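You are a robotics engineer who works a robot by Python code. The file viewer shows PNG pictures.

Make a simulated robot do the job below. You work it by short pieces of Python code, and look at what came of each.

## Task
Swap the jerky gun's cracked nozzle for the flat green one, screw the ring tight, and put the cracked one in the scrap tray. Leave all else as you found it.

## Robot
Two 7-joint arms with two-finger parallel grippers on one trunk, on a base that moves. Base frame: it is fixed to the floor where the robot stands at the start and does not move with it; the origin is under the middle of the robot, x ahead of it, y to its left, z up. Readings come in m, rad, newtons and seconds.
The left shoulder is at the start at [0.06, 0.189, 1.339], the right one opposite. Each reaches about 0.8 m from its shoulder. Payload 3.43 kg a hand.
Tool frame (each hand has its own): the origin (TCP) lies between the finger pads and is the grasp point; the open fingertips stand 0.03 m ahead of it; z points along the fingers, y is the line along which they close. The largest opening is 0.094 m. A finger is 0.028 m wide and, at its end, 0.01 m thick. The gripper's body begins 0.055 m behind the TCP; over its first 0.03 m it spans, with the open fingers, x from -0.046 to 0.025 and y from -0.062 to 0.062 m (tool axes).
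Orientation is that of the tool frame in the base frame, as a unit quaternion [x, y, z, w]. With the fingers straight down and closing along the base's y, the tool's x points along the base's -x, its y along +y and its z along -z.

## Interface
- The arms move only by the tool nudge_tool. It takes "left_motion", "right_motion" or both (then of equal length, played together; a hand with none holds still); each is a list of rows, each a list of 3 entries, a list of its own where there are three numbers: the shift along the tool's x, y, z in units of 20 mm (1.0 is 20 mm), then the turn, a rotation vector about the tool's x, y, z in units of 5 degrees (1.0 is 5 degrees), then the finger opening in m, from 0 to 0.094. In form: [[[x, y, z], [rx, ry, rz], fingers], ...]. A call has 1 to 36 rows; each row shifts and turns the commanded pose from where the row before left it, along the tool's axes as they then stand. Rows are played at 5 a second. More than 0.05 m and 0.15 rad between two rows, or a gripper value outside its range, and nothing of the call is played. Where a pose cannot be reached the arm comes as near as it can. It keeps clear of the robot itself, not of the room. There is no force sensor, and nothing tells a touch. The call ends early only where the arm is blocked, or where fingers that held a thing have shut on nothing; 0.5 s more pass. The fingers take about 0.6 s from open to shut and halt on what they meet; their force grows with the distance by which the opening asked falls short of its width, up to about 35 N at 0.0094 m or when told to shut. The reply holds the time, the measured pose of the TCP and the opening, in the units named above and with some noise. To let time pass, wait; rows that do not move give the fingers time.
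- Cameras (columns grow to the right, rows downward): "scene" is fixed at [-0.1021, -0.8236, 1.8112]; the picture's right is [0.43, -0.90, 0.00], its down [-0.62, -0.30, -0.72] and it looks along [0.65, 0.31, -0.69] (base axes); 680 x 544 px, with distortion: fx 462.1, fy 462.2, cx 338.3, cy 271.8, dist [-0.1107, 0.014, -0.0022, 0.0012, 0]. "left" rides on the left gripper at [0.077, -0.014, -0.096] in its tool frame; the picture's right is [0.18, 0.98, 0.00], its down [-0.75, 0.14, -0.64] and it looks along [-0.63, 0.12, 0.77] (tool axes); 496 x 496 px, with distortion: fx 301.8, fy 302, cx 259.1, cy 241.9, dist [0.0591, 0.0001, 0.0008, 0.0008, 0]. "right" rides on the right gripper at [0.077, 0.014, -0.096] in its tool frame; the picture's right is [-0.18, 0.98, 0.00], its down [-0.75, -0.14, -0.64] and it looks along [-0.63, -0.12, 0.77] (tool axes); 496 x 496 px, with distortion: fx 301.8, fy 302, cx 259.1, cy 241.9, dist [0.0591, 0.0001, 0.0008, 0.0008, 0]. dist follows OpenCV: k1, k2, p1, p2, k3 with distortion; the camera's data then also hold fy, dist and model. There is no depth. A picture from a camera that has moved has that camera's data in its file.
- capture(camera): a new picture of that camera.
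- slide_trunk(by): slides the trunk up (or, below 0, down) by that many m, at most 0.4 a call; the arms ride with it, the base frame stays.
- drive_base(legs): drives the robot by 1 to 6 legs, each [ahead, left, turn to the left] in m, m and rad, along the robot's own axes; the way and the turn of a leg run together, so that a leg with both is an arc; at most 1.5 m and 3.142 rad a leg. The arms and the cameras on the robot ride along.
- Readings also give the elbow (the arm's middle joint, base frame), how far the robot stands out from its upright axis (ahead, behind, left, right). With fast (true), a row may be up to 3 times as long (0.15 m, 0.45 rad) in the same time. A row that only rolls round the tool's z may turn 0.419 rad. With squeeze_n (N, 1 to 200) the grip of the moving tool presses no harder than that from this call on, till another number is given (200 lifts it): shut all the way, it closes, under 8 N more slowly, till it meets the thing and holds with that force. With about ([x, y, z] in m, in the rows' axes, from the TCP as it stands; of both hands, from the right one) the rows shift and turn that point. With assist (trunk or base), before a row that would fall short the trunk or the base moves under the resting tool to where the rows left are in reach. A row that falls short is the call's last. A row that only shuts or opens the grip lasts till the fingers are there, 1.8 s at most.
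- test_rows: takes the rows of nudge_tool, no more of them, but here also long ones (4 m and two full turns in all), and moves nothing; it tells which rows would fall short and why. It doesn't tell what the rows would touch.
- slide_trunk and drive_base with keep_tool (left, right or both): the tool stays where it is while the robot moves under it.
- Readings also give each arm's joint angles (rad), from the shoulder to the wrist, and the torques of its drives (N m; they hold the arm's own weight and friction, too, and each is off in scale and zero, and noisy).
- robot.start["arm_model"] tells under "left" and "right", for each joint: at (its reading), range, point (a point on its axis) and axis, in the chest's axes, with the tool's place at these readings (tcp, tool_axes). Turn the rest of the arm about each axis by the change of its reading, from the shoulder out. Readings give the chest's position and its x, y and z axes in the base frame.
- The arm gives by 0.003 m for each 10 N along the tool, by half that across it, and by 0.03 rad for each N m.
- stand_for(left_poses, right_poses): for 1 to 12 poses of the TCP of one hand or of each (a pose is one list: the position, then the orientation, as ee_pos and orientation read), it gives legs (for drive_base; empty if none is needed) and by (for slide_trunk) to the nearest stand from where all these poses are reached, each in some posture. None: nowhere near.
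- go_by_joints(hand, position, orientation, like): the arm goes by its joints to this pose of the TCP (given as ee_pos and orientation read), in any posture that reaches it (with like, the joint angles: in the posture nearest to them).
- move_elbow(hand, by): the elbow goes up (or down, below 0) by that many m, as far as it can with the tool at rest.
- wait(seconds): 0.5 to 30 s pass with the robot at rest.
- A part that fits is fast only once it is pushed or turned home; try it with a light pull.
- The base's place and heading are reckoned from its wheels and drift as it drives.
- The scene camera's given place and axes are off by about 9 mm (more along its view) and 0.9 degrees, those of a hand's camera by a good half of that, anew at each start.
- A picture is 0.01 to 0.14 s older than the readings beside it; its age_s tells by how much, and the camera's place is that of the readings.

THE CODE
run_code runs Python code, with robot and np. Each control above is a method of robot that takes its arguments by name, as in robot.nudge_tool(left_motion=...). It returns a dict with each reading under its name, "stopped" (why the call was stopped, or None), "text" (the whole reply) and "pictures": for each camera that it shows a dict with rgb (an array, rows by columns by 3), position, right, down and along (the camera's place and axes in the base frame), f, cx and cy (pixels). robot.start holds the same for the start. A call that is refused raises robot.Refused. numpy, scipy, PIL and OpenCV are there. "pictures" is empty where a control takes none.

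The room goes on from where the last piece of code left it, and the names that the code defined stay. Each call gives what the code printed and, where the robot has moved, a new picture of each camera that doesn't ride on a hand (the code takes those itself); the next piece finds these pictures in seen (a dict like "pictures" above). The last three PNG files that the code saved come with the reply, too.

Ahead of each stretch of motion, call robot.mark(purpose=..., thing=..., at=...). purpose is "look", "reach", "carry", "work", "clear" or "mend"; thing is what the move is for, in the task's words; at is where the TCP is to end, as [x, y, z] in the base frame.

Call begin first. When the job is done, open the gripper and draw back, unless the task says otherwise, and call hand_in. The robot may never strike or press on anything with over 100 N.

Request:
begin()

```text
The code runs in /workdir/runs/start0.
time_s: 0.0
left_ee_pos: [0.3492, -0.022, 1.2373]
left_orientation: [0.0, 1.0, 0.001, -0.001]
left_finger_gap: 0.0939
left_joint angles: [-0.63, 0.365, 0.033, 2.007, 0.0, 0.737, 0.63]
left_joint torques: [-0.19, -9.85, -7.43, -3.52, -0.02, 0.05, 0.01]
left_elbow: [0.1806, 0.0992, 1.6211]
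right_ee_pos: [0.2873, -0.2978, 1.2418]
right_orientation: [0.0, 1.0, 0.0, -0.001]
right_finger_gap: 0.0941
right_joint angles: [0.442, -0.044, 0.272, 2.278, 0.0, 0.635, -0.442]
right_joint torques: [0.27, -5.81, -6.19, -4.25, 0.06, -0.02, -0.01]
right_elbow: [0.117, -0.2158, 1.6447]
trunk travel left (down, up): [-0.911, 0.079]
robot x, y, heading: [0.0037, -0.0012, -0.002]
stands out: [0.404, 0.23, 0.279, 0.359]
chest position: [0.0017, -0.0012, 1.3382]
chest axes: [[1.0, 0.0, -0.0008], [0.0, 1.0, 0.0008], [0.0008, -0.0008, 1.0]]
at 0 s; pictures: scene
```

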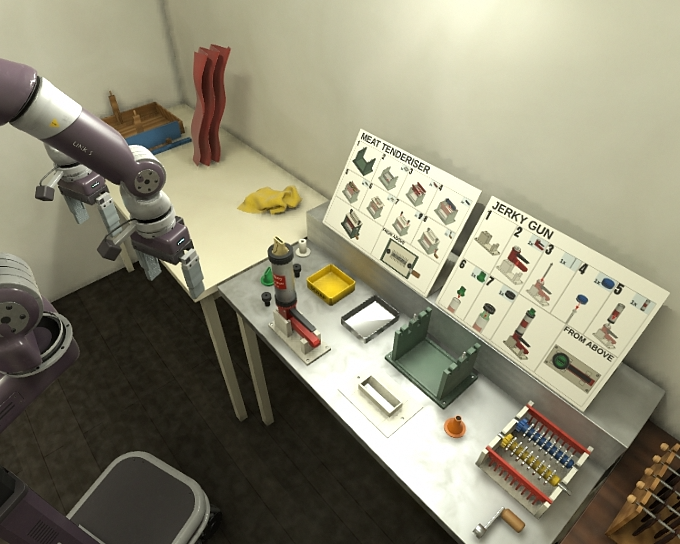

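```python
from PIL import Image
import cv2, json
print(robot.start.keys())
print(robot.start['arm_model'])
s=robot.start['pictures']['scene']
print({k:v for k,v in s.items() if k!='rgb'})
def crop(rgb,box,scale,name):
    im=Image.fromarray(rgb).crop(box); im=im.resize((int(im.width*scale),int(im.height*scale)),Image.LANCZOS); im.save(name)
crop(s['rgb'],(230,210,430,390),5,'a.png')
crop(s['rgb'],(425,185,680,420),4,'b.png')
L=robot.capture(camera='left')['pictures']['left'];R=robot.capture(camera='right')['pictures']['right']
Image.fromarray(np.hstack([L['rgb'],R['rgb']])).save('c.png')
```

```text
dict_keys(['stopped', 'text', 'time_s', 'left_ee_pos', 'left_orientation', 'left_finger_gap', 'left_joint angles', 'left_joint torques', 'left_elbow', 'right_ee_pos', 'right_orientation', 'right_finger_gap', 'right_joint angles', 'right_joint torques', 'right_elbow', 'trunk travel left (down, up)', 'robot x, y, heading', 'stands out', 'chest position', 'chest axes', 'pictures', 'arm_model'])
{'left': {'at': [-0.63059, 0.36408, 0.03351, 2.00765, -0.00017, 0.73653, 0.63059], 'range': [[-2.25147, 2.25147], [-0.31416, 2.70526], [-0.45379, 1.65806], [0.03491, 2.56563], [-2.86234, 2.86234], [-2.00713, 0.95993], [-3.00197, 3.00197]], 'point': [[0.059, 0.1899, -0.0997], [0.0589, 0.19, 0.0003], [0.1044, 0.1567, 0.1487], [0.1798, 0.1018, 0.2818], [0.2475, 0.0523, 0.241], [0.3474, -0.0206, 0.1049], [0.3475, -0.0207, 0.0349]], 'axis': [[-0.0008, 0.0008, 1.0], [0.5896, 0.8077, -0.0002], [0.5896, 0.8077, -0.0002], [0.5896, 0.8077, -0.0002], [-0.5431, 0.3966, 0.7401], [0.5897, 0.8077, -0.0001], [-0.0008, 0.0007, 1.0]], 'slides': [False, False, False, False, False, False, False], 'tcp': [0.3476, -0.0208, -0.1001], 'tool_axes': [[-1.0, 0.0, -0.0008], [0.0, 1.0, -0.0007], [0.0008, -0.0007, -1.0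]]}, 'right': {'at': [0.44174, -0.04363, 0.27297, 2.27713, -0.00017, 0.63513, -0.44157], 'range': [[-2.25147, 2.25147], [-0.31416, 2.70526], [-0.45379, 1.65806], [0.03491, 2.56563], [-2.86234, 2.86234], [-2.00713, 0.95993], [-3.00197, 3.00197]], 'point': [[0.059, -0.1878, -0.0994], [0.0589, -0.1877, 0.0006], [0.0525, -0.1846, 0.1592], [0.1156, -0.2144, 0.306], [0.1872, -0.2483, 0.257], [0.286, -0.2951, 0.109], [0.286, -0.2951, 0.039]], 'axis': [[0.0008, -0.0008, -1.0], [0.4276, 0.904, -0.0004], [0.4276, 0.904, -0.0004], [0.4276, 0.904, -0.0004], [0.5368, -0.2543, -0.8045], [0.4275, 0.904, -0.0005], [0.0007, -0.0008, -1.0]], 'slides': [False, False, False, False, False, False, False], 'tcp': [0.2861, -0.2952, -0.096], 'tool_axes': [[-1.0, 0.0001, -0.0007], [0.0001, 1.0, -0.0008], [0.0007, -0.0008, -1.0]]}}
{'position': array([-0.1021, -0.8236,  1.8112]), 'right': array([ 0.4346, -0.9006,  0.    ]), 'down': array([-0.6238, -0.301 , -0.7213]), 'along': array([ 0.6497,  0.3135, -0.6926]), 'f': 462.1, 'cx': 338.3, 'cy': 271.8, 'fy': 462.2, 'dist': array([-0.1107,  0.014 , -0.0022,  0.0012,  0.    ]), 'model': 'radial', 'age_s': 0.075}
at 0 s; pictures: a.png, b.png, c.png
```

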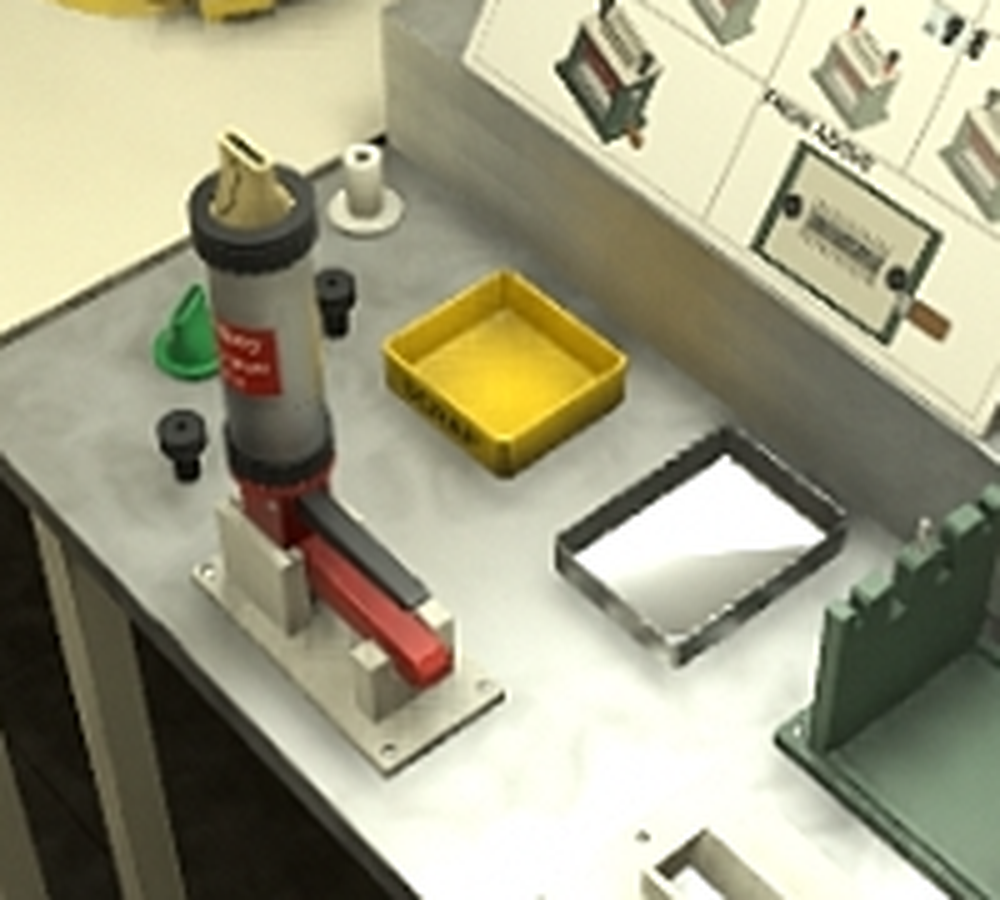

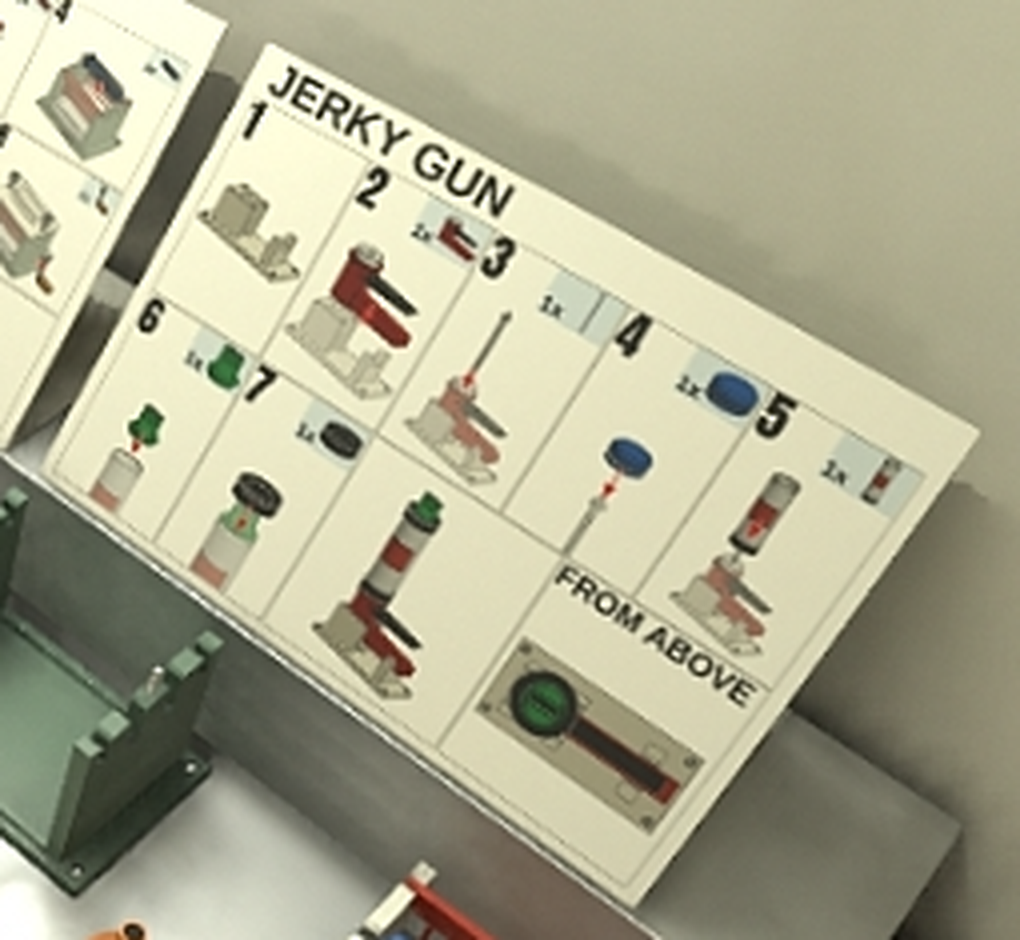

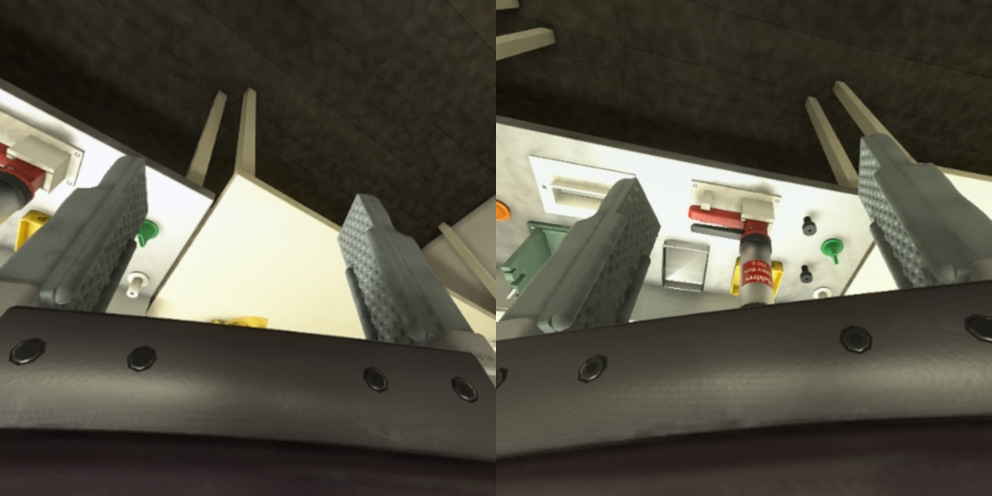

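```python
from scipy.spatial.transform import Rotation as Rot
def Kof(p): return np.array([[p['f'],0,p['cx']],[0,p.get('fy',p['f']),p['cy']],[0,0,1.]])
def Rof(p):
    M=np.array([p['right'],p['down'],p['along']]); U,_,V=np.linalg.svd(M); return U@V
def ray(p,uv):
    n=cv2.undistortPointsIter(np.array([[uv]],float),Kof(p),np.array(p['dist'],float),None,None,(3,100,1e-9))[0,0]
    d=Rof(p).T@np.array([n[0],n[1],1]); return np.array(p['position'],float),d/np.linalg.norm(d)
def proj(p,X):
    X=np.atleast_2d(np.array(X,float)); Xc=(X-p['position'])@Rof(p).T
    return cv2.projectPoints(Xc,np.zeros(3),np.zeros(3),Kof(p),np.array(p['dist'],float))[0][:,0]
def onz(p,uv,z):
    o,d=ray(p,uv); return o+d*(z-o[2])/d[2]
def tri(*obs):
    A=np.zeros((3,3));b=np.zeros(3)
    for p,uv in obs:
        o,d=ray(p,uv);M=np.eye(3)-np.outer(d,d);A+=M;b+=M@o
    X=np.linalg.solve(A,b)
    return X.round(4),[np.round(proj(p,X)[0]-uv,1) for p,uv in obs]
S0=s;L0=L;R0=R
print({k:v for k,v in R.items() if k!='rgb'})
crop(R['rgb'],(170,160,370,320),5,'a.png')
crop(L['rgb'],(0,120,200,320),5,'b.png')
# average a few scene pictures
ims=[robot.capture(camera='scene')['pictures']['scene']['rgb'].astype(float) for i in range(6)]
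Savg=np.mean(ims,0).astype(np.uint8)
crop(Savg,(250,225,340,325),10,'c.png')
```

```text
{'position': array([ 0.2108, -0.2833,  1.3369]), 'right': array([0.1842, 0.9829, 0.0014]), 'down': array([ 0.7546, -0.1423,  0.6404]), 'along': array([ 0.6298, -0.1169, -0.7679]), 'f': 301.8, 'cx': 259.1, 'cy': 241.9, 'fy': 302.0, 'dist': array([0.0591, 0.0001, 0.0008, 0.0008, 0.    ]), 'model': 'radial', 'age_s': 0.033}
at 0 s; pictures: a.png, b.png, c.png
```

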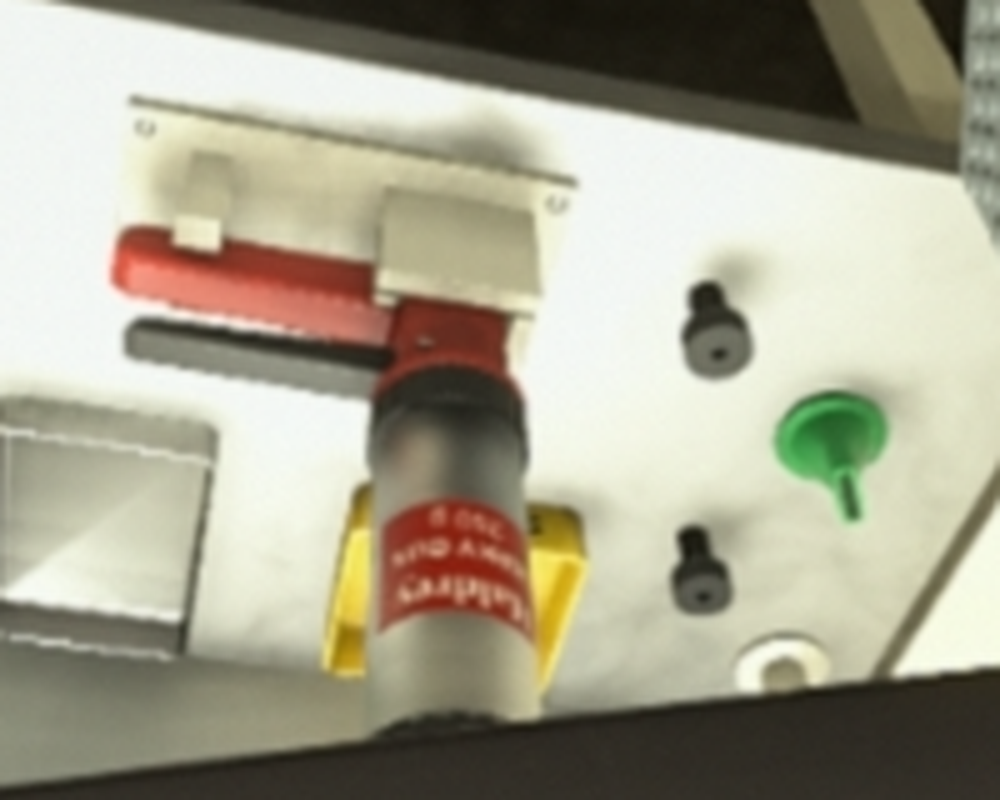

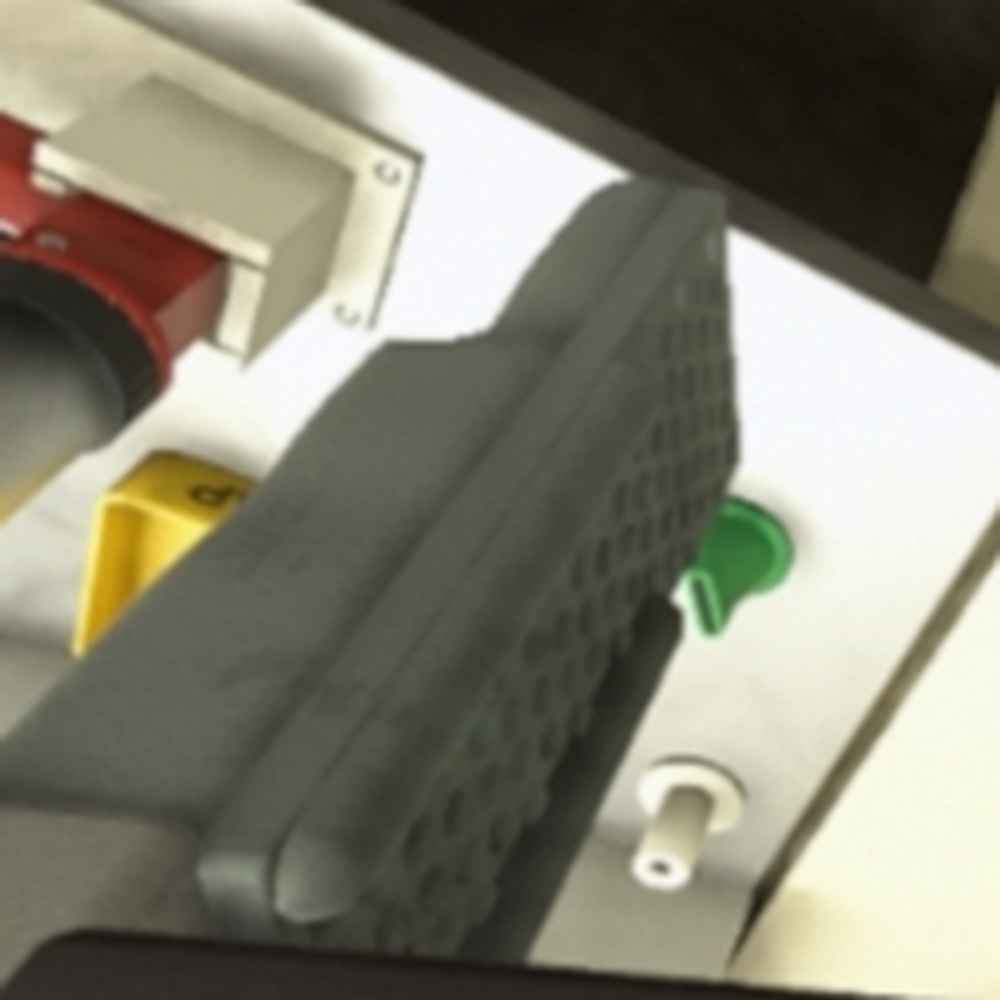

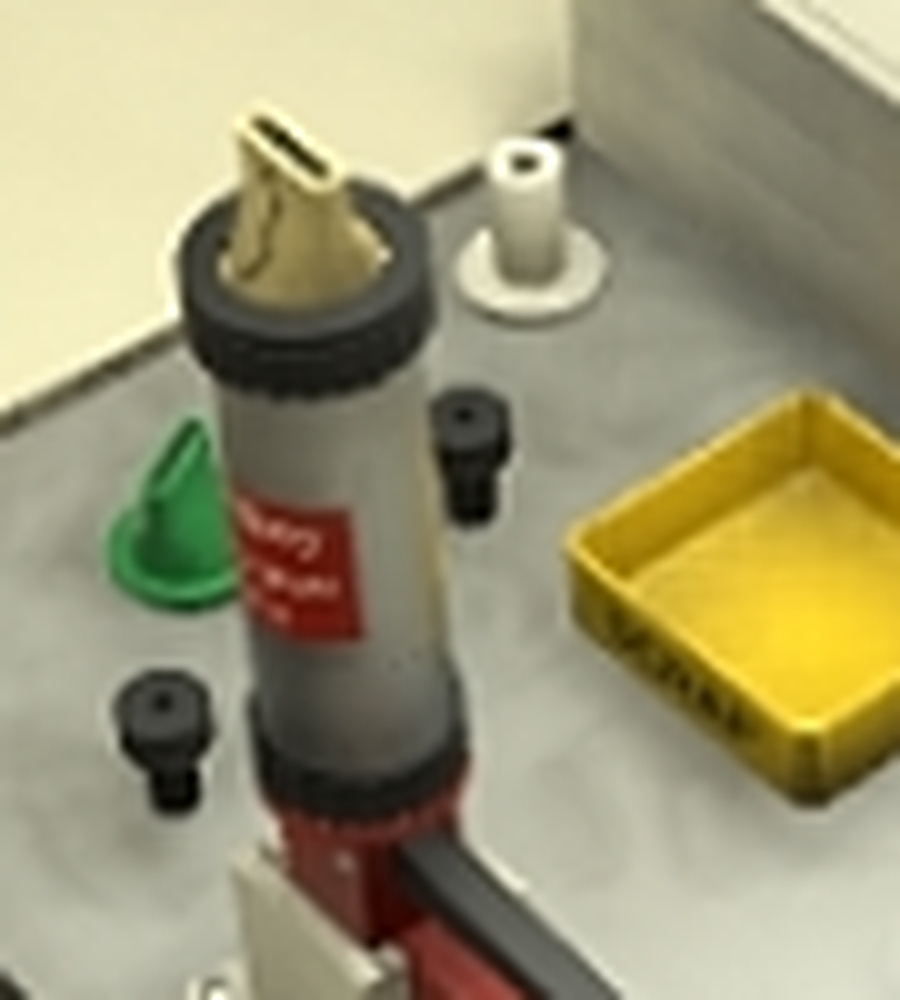

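```python
print('hole1',tri((S0,(271.1,324.1)),(R0,(280.7,200.3)),(L0,(76.9,153.9))))
print('hole1 RL',tri((R0,(280.7,200.3)),(L0,(76.9,153.9))))
print('hole2',tri((S0,(307.1,359.5)),(R0,(198.5,184.9))))
print('white top',tri((S0,(302,240.7)),(L0,(131.5,292.7))))
print('knob1',tri((S0,(265.8,294.8)),(R0,(313.1,230.1))))
print('knob2',tri((S0,(296.1,266)),(R0,(310.1,278.7))))
print('green top',tri((S0,(267,270.3)),(R0,(339.1,258.3)),(L0,(140.3,239.9))))
print('green top RL',tri((R0,(339.1,258.3)),(L0,(140.3,239.9))))
print('pin',tri((S0,(284.1,310.7)),(R0,(254.7,227.7)),(L0,(9.7,167.7))))
for z in (1.0,1.03,1.06,1.09,1.12,1.15): print(z,'ringtop',onz(S0,(280,249.8),z).round(4),'noz top',onz(S0,(278.7,239.2),z).round(4))
```

```text
hole1 (array([ 0.5463, -0.302 ,  0.8269]), [array([-1. ,  1.6]), array([-0.3,  6.3]), array([ 1.4, -4. ])])
hole1 RL (array([ 0.5424, -0.3008,  0.8286]), [array([0.1, 5. ]), array([ 1.2, -5.7])])
hole2 (array([ 0.4787, -0.4494,  0.8303]), [array([-1.9,  3.3]), array([0.4, 5.2])])
white top (array([ 0.8651, -0.2287,  0.8651]), [array([ 0. , -0.3]), array([ 0. , -0.4])])
knob1 (array([ 0.6177, -0.2422,  0.8422]), [array([-0.9,  3.1]), array([0.9, 4.3])])
knob2 (array([ 0.7691, -0.2584,  0.8355]), [array([-0.2,  2.6]), array([1.2, 3.1])])
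green top (array([ 0.6974, -0.1978,  0.8578]), [array([-1.1,  1.7]), array([-1. ,  5.6]), array([ 2. , -2.7])])
green top RL (array([ 0.6863, -0.1965,  0.8653]), [array([0.2, 4.3]), array([ 1.3, -4.5])])
pin (array([ 0.5422, -0.3538,  0.9111]), [array([-1.2,  2.1]), array([-0.5,  7.2]), array([ 2.3, -4.1])])
1.0 ringtop [ 0.6674 -0.2792  1.    ] noz top [ 0.7039 -0.2531  1.    ]
1.03 ringtop [ 0.639  -0.2994  1.03  ] noz top [ 0.6741 -0.2742  1.03  ]
1.06 ringtop [ 0.6105 -0.3195  1.06  ] noz top [ 0.6443 -0.2953  1.06  ]
1.09 ringtop [ 0.5821 -0.3396  1.09  ] noz top [ 0.6145 -0.3164  1.09  ]
1.12 ringtop [ 0.5536 -0.3598  1.12  ] noz top [ 0.5847 -0.3375  1.12  ]
1.15 ringtop [ 0.5251 -0.3799  1.15  ] noz top [ 0.5549 -0.3586  1.15  ]
at 0 s; pictures: none, as the robot has not moved
```

```python
zt=0.82
for n,uv in dict(corner=(218,287),edge1=(312,389),edge2=(457,541),t2corner=(195,299),t2e=(110,195),backl=(307,238),backr=(430,320)).items(): print(n,onz(S0,uv,zt).round(3))
for n,uv in dict(a=(306.6,280),b=(330.5,263.7),c=(355,281.5),d=(330.5,297.7)).items(): print('scrap',n,onz(S0,uv,0.85).round(3))
for n,uv in dict(leg1=(268,423),leg2=(242,419)).items(): print(n,onz(S0,uv,0).round(3))
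for z in (0.15,0.2,0.25,0.3): print(z,[onz(S0,uv,z).round(3) for uv in [(125,453),(150,455),(205,497),(208,520),(68,515)]])
ims=[robot.capture(camera='scene')['pictures']['scene']['rgb'].astype(float) for i in range(10)]
Savg=np.mean(ims,0).astype(np.uint8)
src=np.float32([[491.5,195.5],[669.5,292],[583.5,411],[435.5,302.5]]);dst=np.float32([[0,0],[1300,0],[1300,860],[0,860]])
Image.fromarray(cv2.warpPerspective(Savg,cv2.getPerspectiveTransform(src,dst),(1300,860),flags=cv2.INTER_LANCZOS4)).save('a.png')
g=(255*(Savg/255.)**0.5).astype(np.uint8)
crop(g,(0,200,340,544),3,'b.png')
```

```text
corner [ 0.61  -0.077  0.82 ]
edge1 [ 0.423 -0.498  0.82 ]
edge2 [ 0.233 -0.923  0.82 ]
t2corner [ 0.539 -0.044  0.82 ]
t2e [0.828 0.612 0.82 ]
backl [ 0.929 -0.209  0.82 ]
backr [ 0.763 -0.692  0.82 ]
scrap a [ 0.727 -0.319  0.85 ]
scrap b [ 0.821 -0.352  0.85 ]
scrap c [ 0.784 -0.451  0.85 ]
scrap d [ 0.694 -0.415  0.85 ]
leg1 [ 0.625 -0.139  0.   ]
leg2 [ 0.591 -0.028  0.   ]
0.15 [array([0.204, 0.227, 0.15 ]), array([0.245, 0.135, 0.15 ]), array([ 0.214, -0.147,  0.15 ]), array([ 0.154, -0.203,  0.15 ]), array([-0.077,  0.248,  0.15 ])]
0.2 [array([0.195, 0.195, 0.2  ]), array([0.234, 0.106, 0.2  ]), array([ 0.205, -0.167,  0.2  ]), array([ 0.146, -0.222,  0.2  ]), array([-0.078,  0.216,  0.2  ])]
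0.25 [array([0.186, 0.163, 0.25 ]), array([0.224, 0.077, 0.25 ]), array([ 0.195, -0.188,  0.25 ]), array([ 0.138, -0.241,  0.25 ]), array([-0.078,  0.184,  0.25 ])]
0.3 [array([0.177, 0.132, 0.3  ]), array([0.213, 0.048, 0.3  ]), array([ 0.186, -0.208,  0.3  ]), array([ 0.131, -0.259,  0.3  ]), array([-0.079,  0.152,  0.3  ])]
at 0 s; pictures: a.png, b.png
```

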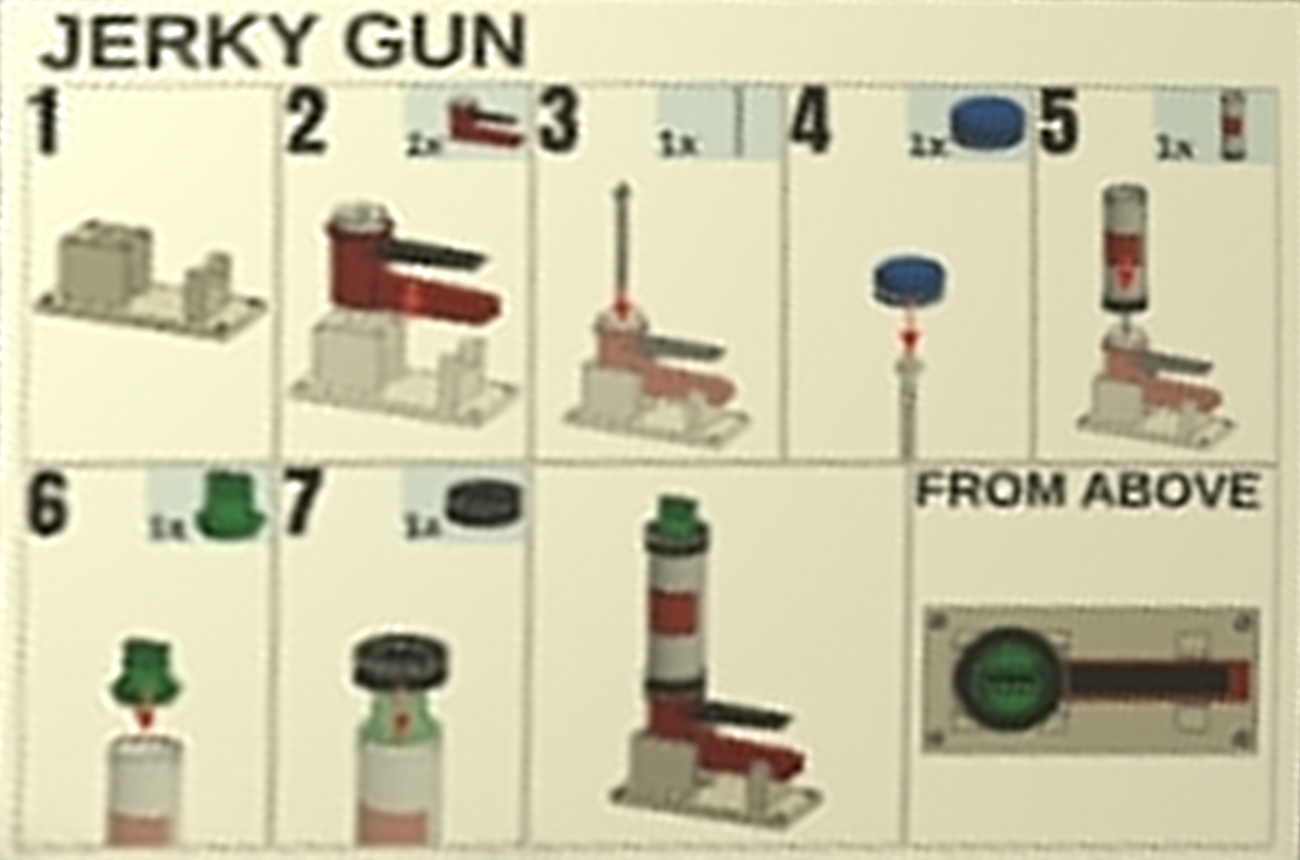

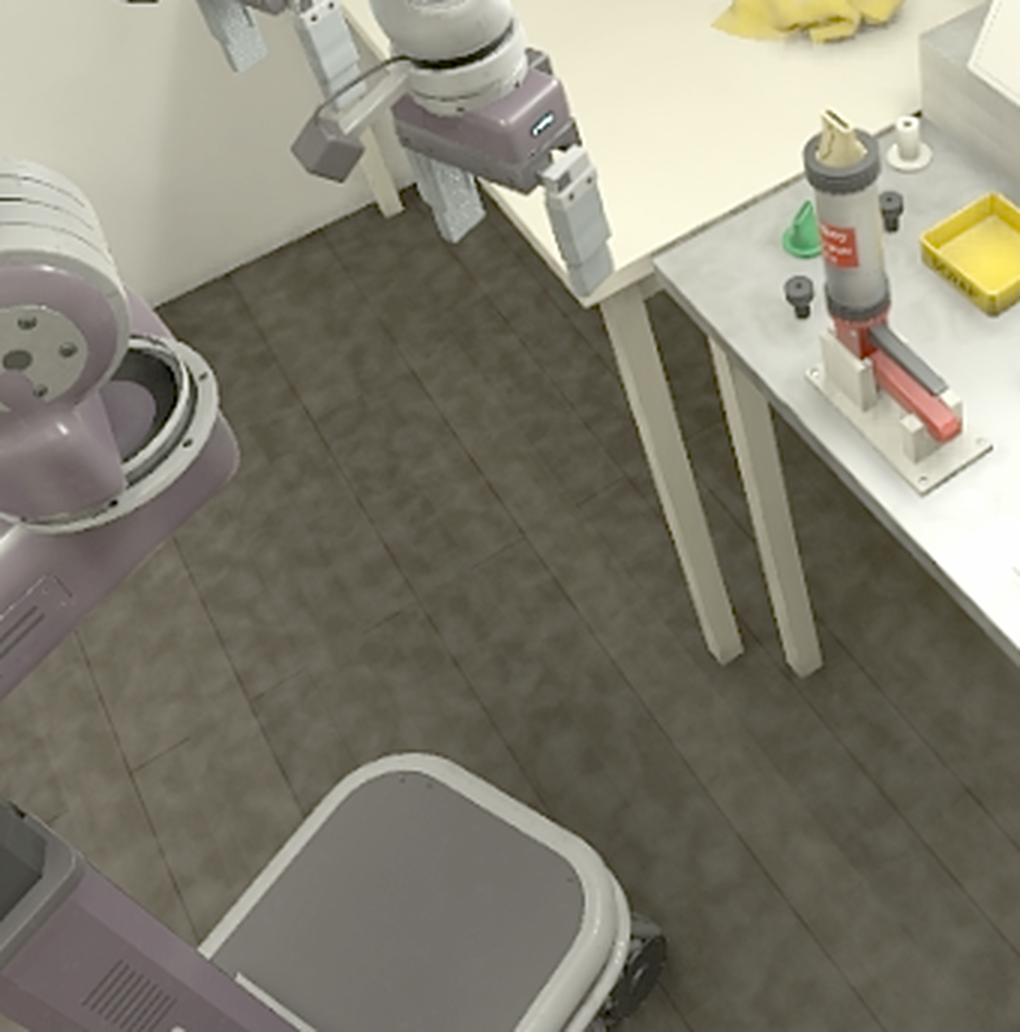

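```python
from scipy.optimize import least_squares
AM=robot.start['arm_model']
def fk(h,q):
    m=AM[h];R=np.eye(3);t=np.zeros(3);pts=[]
    for i in range(7):
        a=np.array(m['axis'][i]);a=a/np.linalg.norm(a);p=np.array(m['point'][i]);pts.append(R@p+t)
        Ri=Rot.from_rotvec(a*(q[i]-m['at'][i])).as_matrix()
        t=R@(p-Ri@p)+t;R=R@Ri
    return R@np.array(m['tcp'])+t,R@np.array(m['tool_axes']).T,np.array(pts)
def Rz(a): return Rot.from_rotvec([0,0,a]).as_matrix()
DOWN=np.diag([-1.,1,-1])
def Rd(yaw): return Rz(yaw)@DOWN
def ik(h,p,R,cp,cR,q0=None):
    m=AM[h];q0=np.array(m['at'] if q0 is None else q0);rg=np.array(m['range'])
    pl=cR.T@(np.array(p)-cp);Rl=cR.T@R
    def f(q):
        a,b,_=fk(h,q);return np.r_[(a-pl)*10,Rot.from_matrix(b@Rl.T).as_rotvec(),(q-q0)*1e-3]
    r=least_squares(f,np.clip(q0,rg[:,0]+1e-3,rg[:,1]-1e-3),bounds=(rg[:,0],rg[:,1]))
    return r.x,np.linalg.norm(r.fun[:3])/10,np.linalg.norm(r.fun[3:6])
for b in [(0.23,-0.2,-0.42,1.338),(0.24,-0.21,-0.42,1.338),(0.24,-0.22,-0.5,1.338)]:
    cp=np.array([b[0],b[1],b[3]]);cR=Rz(b[2]);print(b,'front-left',(cp+cR@[0.23,0.22,0]).round(3),'Rsh',(cp+cR@[0.06,-0.19,0]).round(3))
    for h,n,p,y in [('left','gun',(0.562,-0.35,1.14),-0.4-1.571),('left','gun2',(0.562,-0.35,1.14),-0.4+1.571),('left','gunhi',(0.562,-0.35,1.2),-0.4-1.571),('left','tray',(0.755,-0.384,0.865),-1.2),('left','green',(0.69,-0.2,0.865),0.15),('right','ring',(0.562,-0.35,1.11),0),('right','ringhi',(0.562,-0.35,1.2),0)]:
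        q,e1,e2=ik(h,p,Rd(y),cp,cR);print('  ',h,n,q.round(2),round(e1,4),round(e2,3))
print(onz(S0,(275.2,236.5),1.14),onz(S0,(282.3,242),1.14))
print(onz(R0,(338,254),0.86),onz(R0,(340.2,262.7),0.86),onz(L0,(138.7,234.7),0.86),onz(L0,(142,244.7),0.86))
```

```text
(0.23, -0.2, -0.42, 1.338) front-left [ 0.53  -0.093  1.338] Rsh [ 0.207 -0.398  1.338]
   left gun [-0.56  0.55  0.15  1.99 -0.    0.45 -0.99] 0.0 0.0
   left gun2 [-0.56  0.55  0.15  1.99 -0.    0.45  2.15] 0.0 0.0
   left gunhi [-0.56  0.43  0.08  2.01 -0.    0.62 -0.99] 0.0 0.0
   left tray [-0.28  1.82 -0.12  0.7  -0.    0.74 -0.5 ] 0.0 0.0
   left green [-0.01  1.33  0.26  1.5  -0.02  0.05  0.59] 0.0 0.0
   right ring [-0.55  0.51  0.36  1.87  0.    0.39  0.12] 0.0 0.0
   right ringhi [-0.55  0.33  0.25  1.92  0.    0.64  0.13] 0.0 0.0
(0.24, -0.21, -0.42, 1.338) front-left [ 0.54  -0.103  1.338] Rsh [ 0.217 -0.408  1.338]
   left gun [-0.57  0.51  0.17  2.04 -0.    0.42 -0.98] 0.0 0.0
   left gun2 [-0.57  0.51  0.17  2.04 -0.    0.42  2.16] 0.0 0.0
   left gunhi [-0.57  0.4   0.09  2.06 -0.    0.6  -0.98] 0.0 0.0
   left tray [-0.28  1.73 -0.07  0.85 -0.    0.64 -0.5 ] 0.0 0.0
   left green [ 0.01  1.3   0.32  1.51 -0.06  0.01  0.63] 0.0 0.0
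   right ring [-0.58  0.49  0.38  1.9   0.    0.37  0.16] 0.0 0.0
   right ringhi [-0.58  0.31  0.26  1.95  0.    0.62  0.16] 0.0 0.0
(0.24, -0.22, -0.5, 1.338) front-left [ 0.547 -0.137  1.338] Rsh [ 0.202 -0.416  1.338]
   left gun [-0.48  0.46  0.2   2.12 -0.    0.36 -0.99] 0.0 0.0
   left gun2 [-0.48  0.46  0.2   2.12 -0.    0.36  2.15] 0.0 0.0
   left gunhi [-0.48  0.33  0.11  2.14 -0.    0.55 -0.99] 0.0 0.0
   left tray [-0.18  1.63 -0.01  1.01 -0.    0.52 -0.52] 0.0 0.0
   left green [ 0.13  1.28  0.33  1.58  0.02 -0.05  0.5 ] 0.0 0.0
   right ring [-0.67  0.54  0.35  1.85  0.    0.41  0.17] 0.0 0.0
   right ringhi [-0.67  0.36  0.25  1.89  0.    0.65  0.17] 0.0 0.0
[ 0.56959012 -0.33935021  1.14      ] [ 0.5598639  -0.36404845  1.14      ]
[ 0.66563455 -0.19772477  0.86      ] [ 0.69227671 -0.19362388  0.86      ] [ 0.69017993 -0.20367612  0.86      ] [ 0.71594222 -0.19882796  0.86      ]
at 0 s; pictures: none, as the robot has not moved
```

```python
def show(r):
    for k in ('time_s','stopped','left_ee_pos','left_orientation','left_finger_gap','left_joint angles','left_joint torques','right_ee_pos','right_orientation','right_finger_gap','right_joint angles','right_joint torques','robot x, y, heading','chest position'):
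        print(k,r.get(k))
th=-0.44;V=np.array([[np.sin(th),-(1-np.cos(th))],[1-np.cos(th),np.sin(th)]])/th
al=np.linalg.solve(V,[0.217,-0.214]);print(al)
robot.mark(purpose='reach',thing="jerky gun's ring",at=[0.35,-0.6,1.24])
r=robot.drive_base(legs=[[float(al[0]),float(al[1]),th]]);show(r)
PICS=[]
def cap(h,n=4):
    rs=[robot.capture(camera=h) for i in range(n)]
    p=dict(rs[-1]['pictures'][h]);p['rgb']=np.mean([x['pictures'][h]['rgb'].astype(float) for x in rs],0).round().astype(np.uint8)
    for k in ('position','right','down','along'): p[k]=np.mean([x['pictures'][h][k] for x in rs],0)
    p['cam']=h;p['rs']=[{k:v for k,v in x.items() if k!='pictures'} for x in rs];PICS.append(p);return p
L1=cap('left');R1=cap('right')
print(L1['rs'][0]);print(L1['rs'][1])
crop(L1['rgb'],(0,0,496,496),2,'a.png');crop(R1['rgb'],(0,0,496,496),2,'b.png')
```

```text
[ 0.26056772 -0.16279627]
time_s 2.6
stopped None
left_ee_pos [0.5148, -0.3815, 1.2378]
left_orientation [0.22, 0.975, 0.003, -0.001]
left_finger_gap 0.0939
left_joint angles [-0.63, 0.367, 0.033, 2.005, 0.0, 0.738, 0.63]
left_joint torques [0.12, -10.16, -7.58, -3.74, 0.02, 0.09, 0.07]
right_ee_pos [0.3411, -0.6013, 1.2403]
right_orientation [0.221, 0.975, 0.001, -0.002]
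right_finger_gap 0.0941
right_joint angles [0.443, -0.04, 0.274, 2.274, 0.0, 0.635, -0.443]
right_joint torques [0.17, -6.61, -6.41, -4.02, 0.09, 0.05, -0.01]
robot x, y, heading [0.2099, -0.2065, -0.451]
chest position [0.2086, -0.2118, 1.3388]
{'stopped': None, 'text': 'taken', 'taken': ''}
{'stopped': None, 'text': 'taken', 'taken': ''}
at 3 s; pictures: scene, a.png, b.png
```

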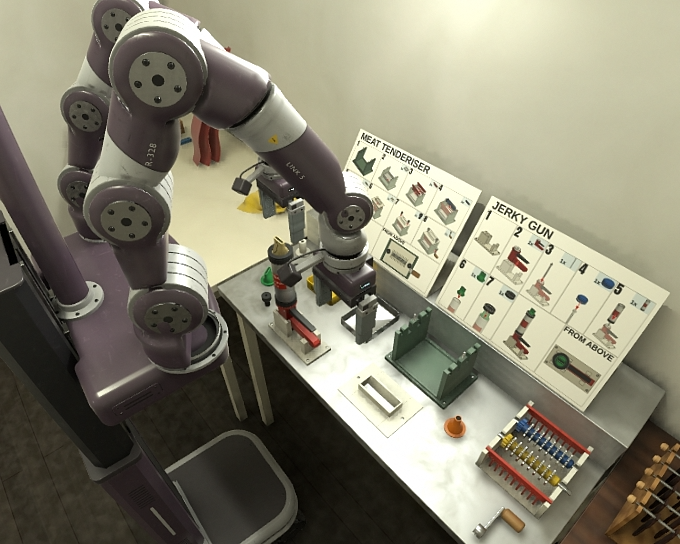

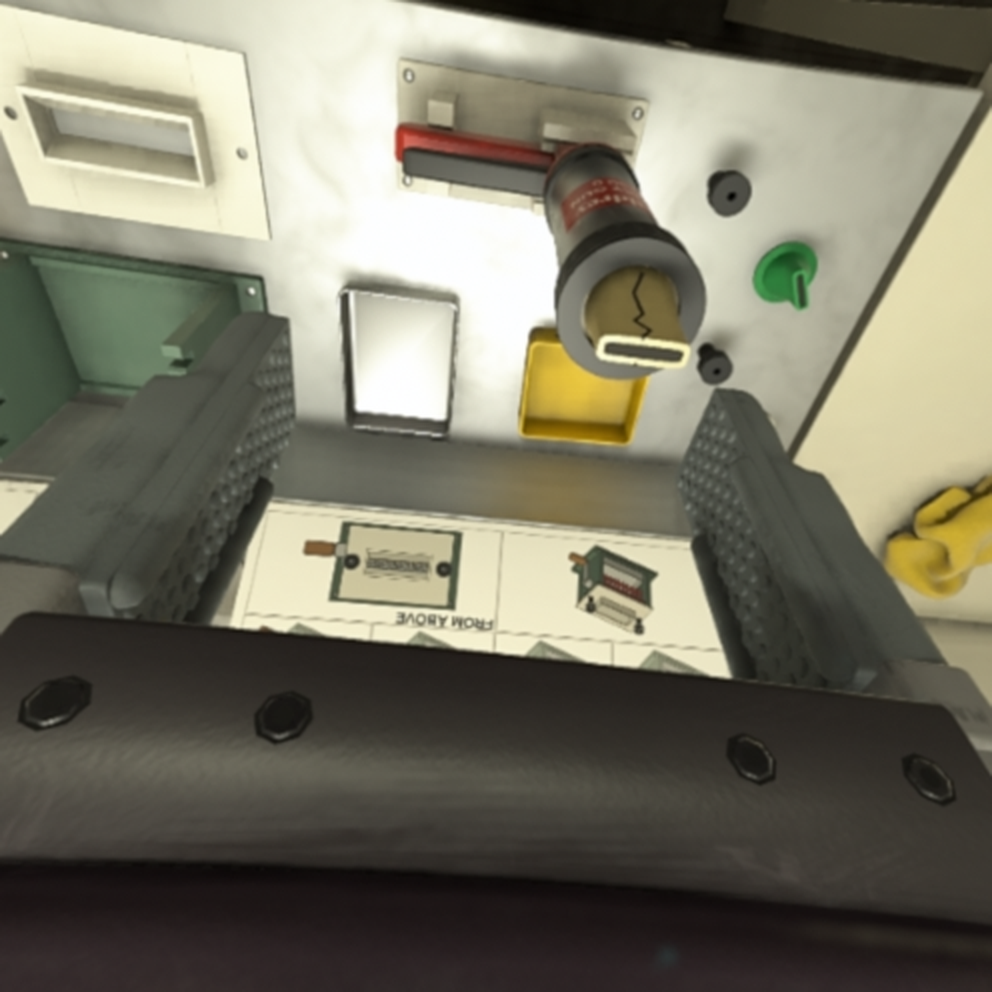

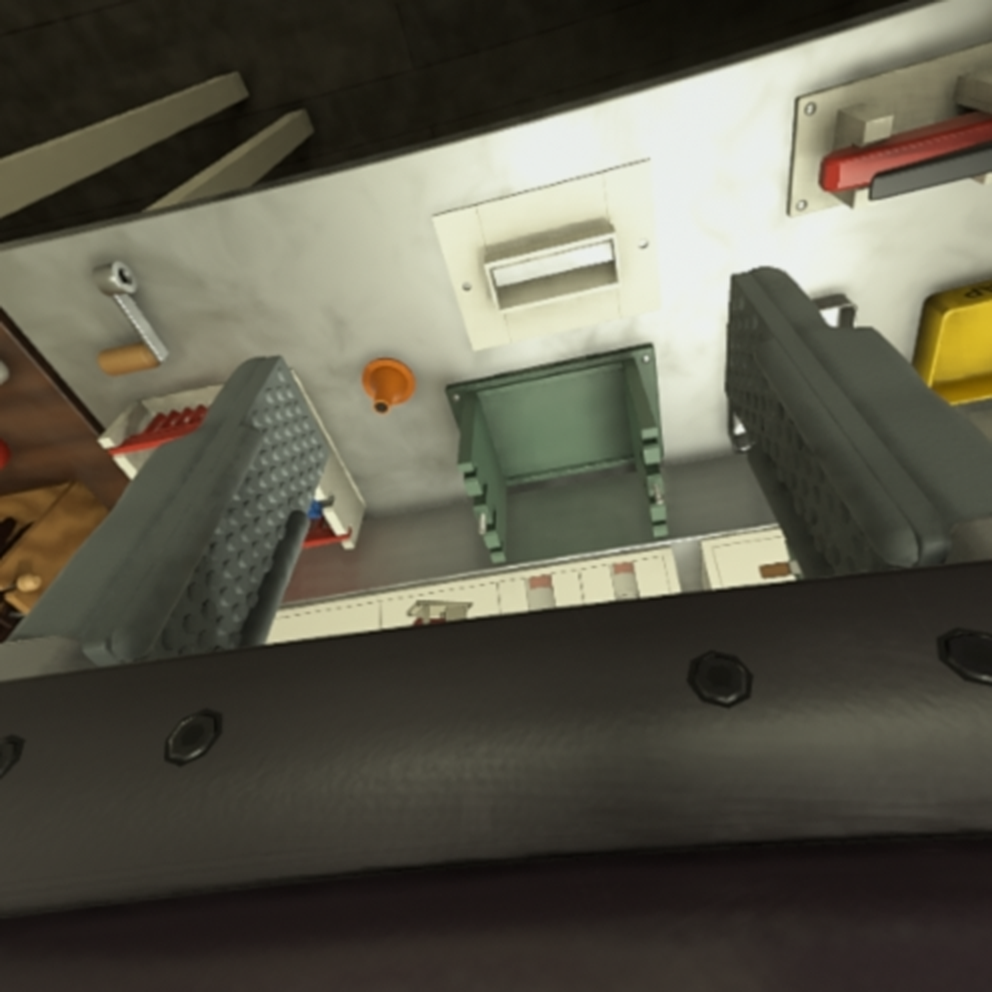

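```python
def grid(rgb,box,scale,name,gamma=1.0,pts=None,step=10,lines=None):
    g=(255*(rgb/255.)**gamma).astype(np.uint8)
    im=Image.fromarray(g).crop(box); im=np.array(im.resize((int(im.width*scale),int(im.height*scale)),Image.BICUBIC))
    T=lambda uv:(int(round((uv[0]-box[0]+.5)*scale-.5)),int(round((uv[1]-box[1]+.5)*scale-.5)))
    if pts is not None:
        for uv in pts: cv2.circle(im,T(uv),2,(255,0,255),-1)
    if lines is not None:
        for l in lines: cv2.polylines(im,[np.array([T(u) for u in l])],False,(0,255,255),1,cv2.LINE_AA)
    if name: Image.fromarray(im).save(name)
    return im
print('hole1',tri((L1,(318.5,56)),(L0,(76.9,153.9))))
print('hole2',tri((L1,(204,37)),(R1,(404.7,53.7))))
print('hole3',tri((L1,(203.3,89.7)),(R1,(400.3,102))))
print('green',tri((L1,(399.8,143.8)),(L0,(140.3,239.9))))
print('noz top',tri((L1,(321.2,175.2)),(S0,(278.7,239.2))))
print('ring top',tri((L1,(314.3,153)),(S0,(280,249.8))))
grid(L1['rgb'],(0,130,496,420),3,'a.png',0.6)
grid(R1['rgb'],(0,110,496,400),3,'b.png',0.6)
grid(L1['rgb'],(260,60,420,200),7,'c.png',0.8)
```

```text
hole1 (array([ 0.5384, -0.2984,  0.845 ]), [array([2.7, 3.9]), array([-2.2, -3.7])])
hole2 (array([ 0.4664, -0.4415,  0.8377]), [array([ 1.6, -7.3]), array([-1.6,  7.2])])
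hole3 (array([ 0.5249, -0.4665,  0.8373]), [array([ 1.5, -6.1]), array([-1.1,  6.1])])
green (array([ 0.6805, -0.197 ,  0.877 ]), [array([2.4, 3.2]), array([-1. , -3.1])])
noz top (array([ 0.5552, -0.3497,  1.1404]), [array([-4.3, 11. ]), array([-2.9,  2.1])])
ring top (array([ 0.551 , -0.3512,  1.1127]), [array([-5.3, 11.4]), array([-3.5,  2. ])])
at 3 s; pictures: a.png, b.png, c.png
```

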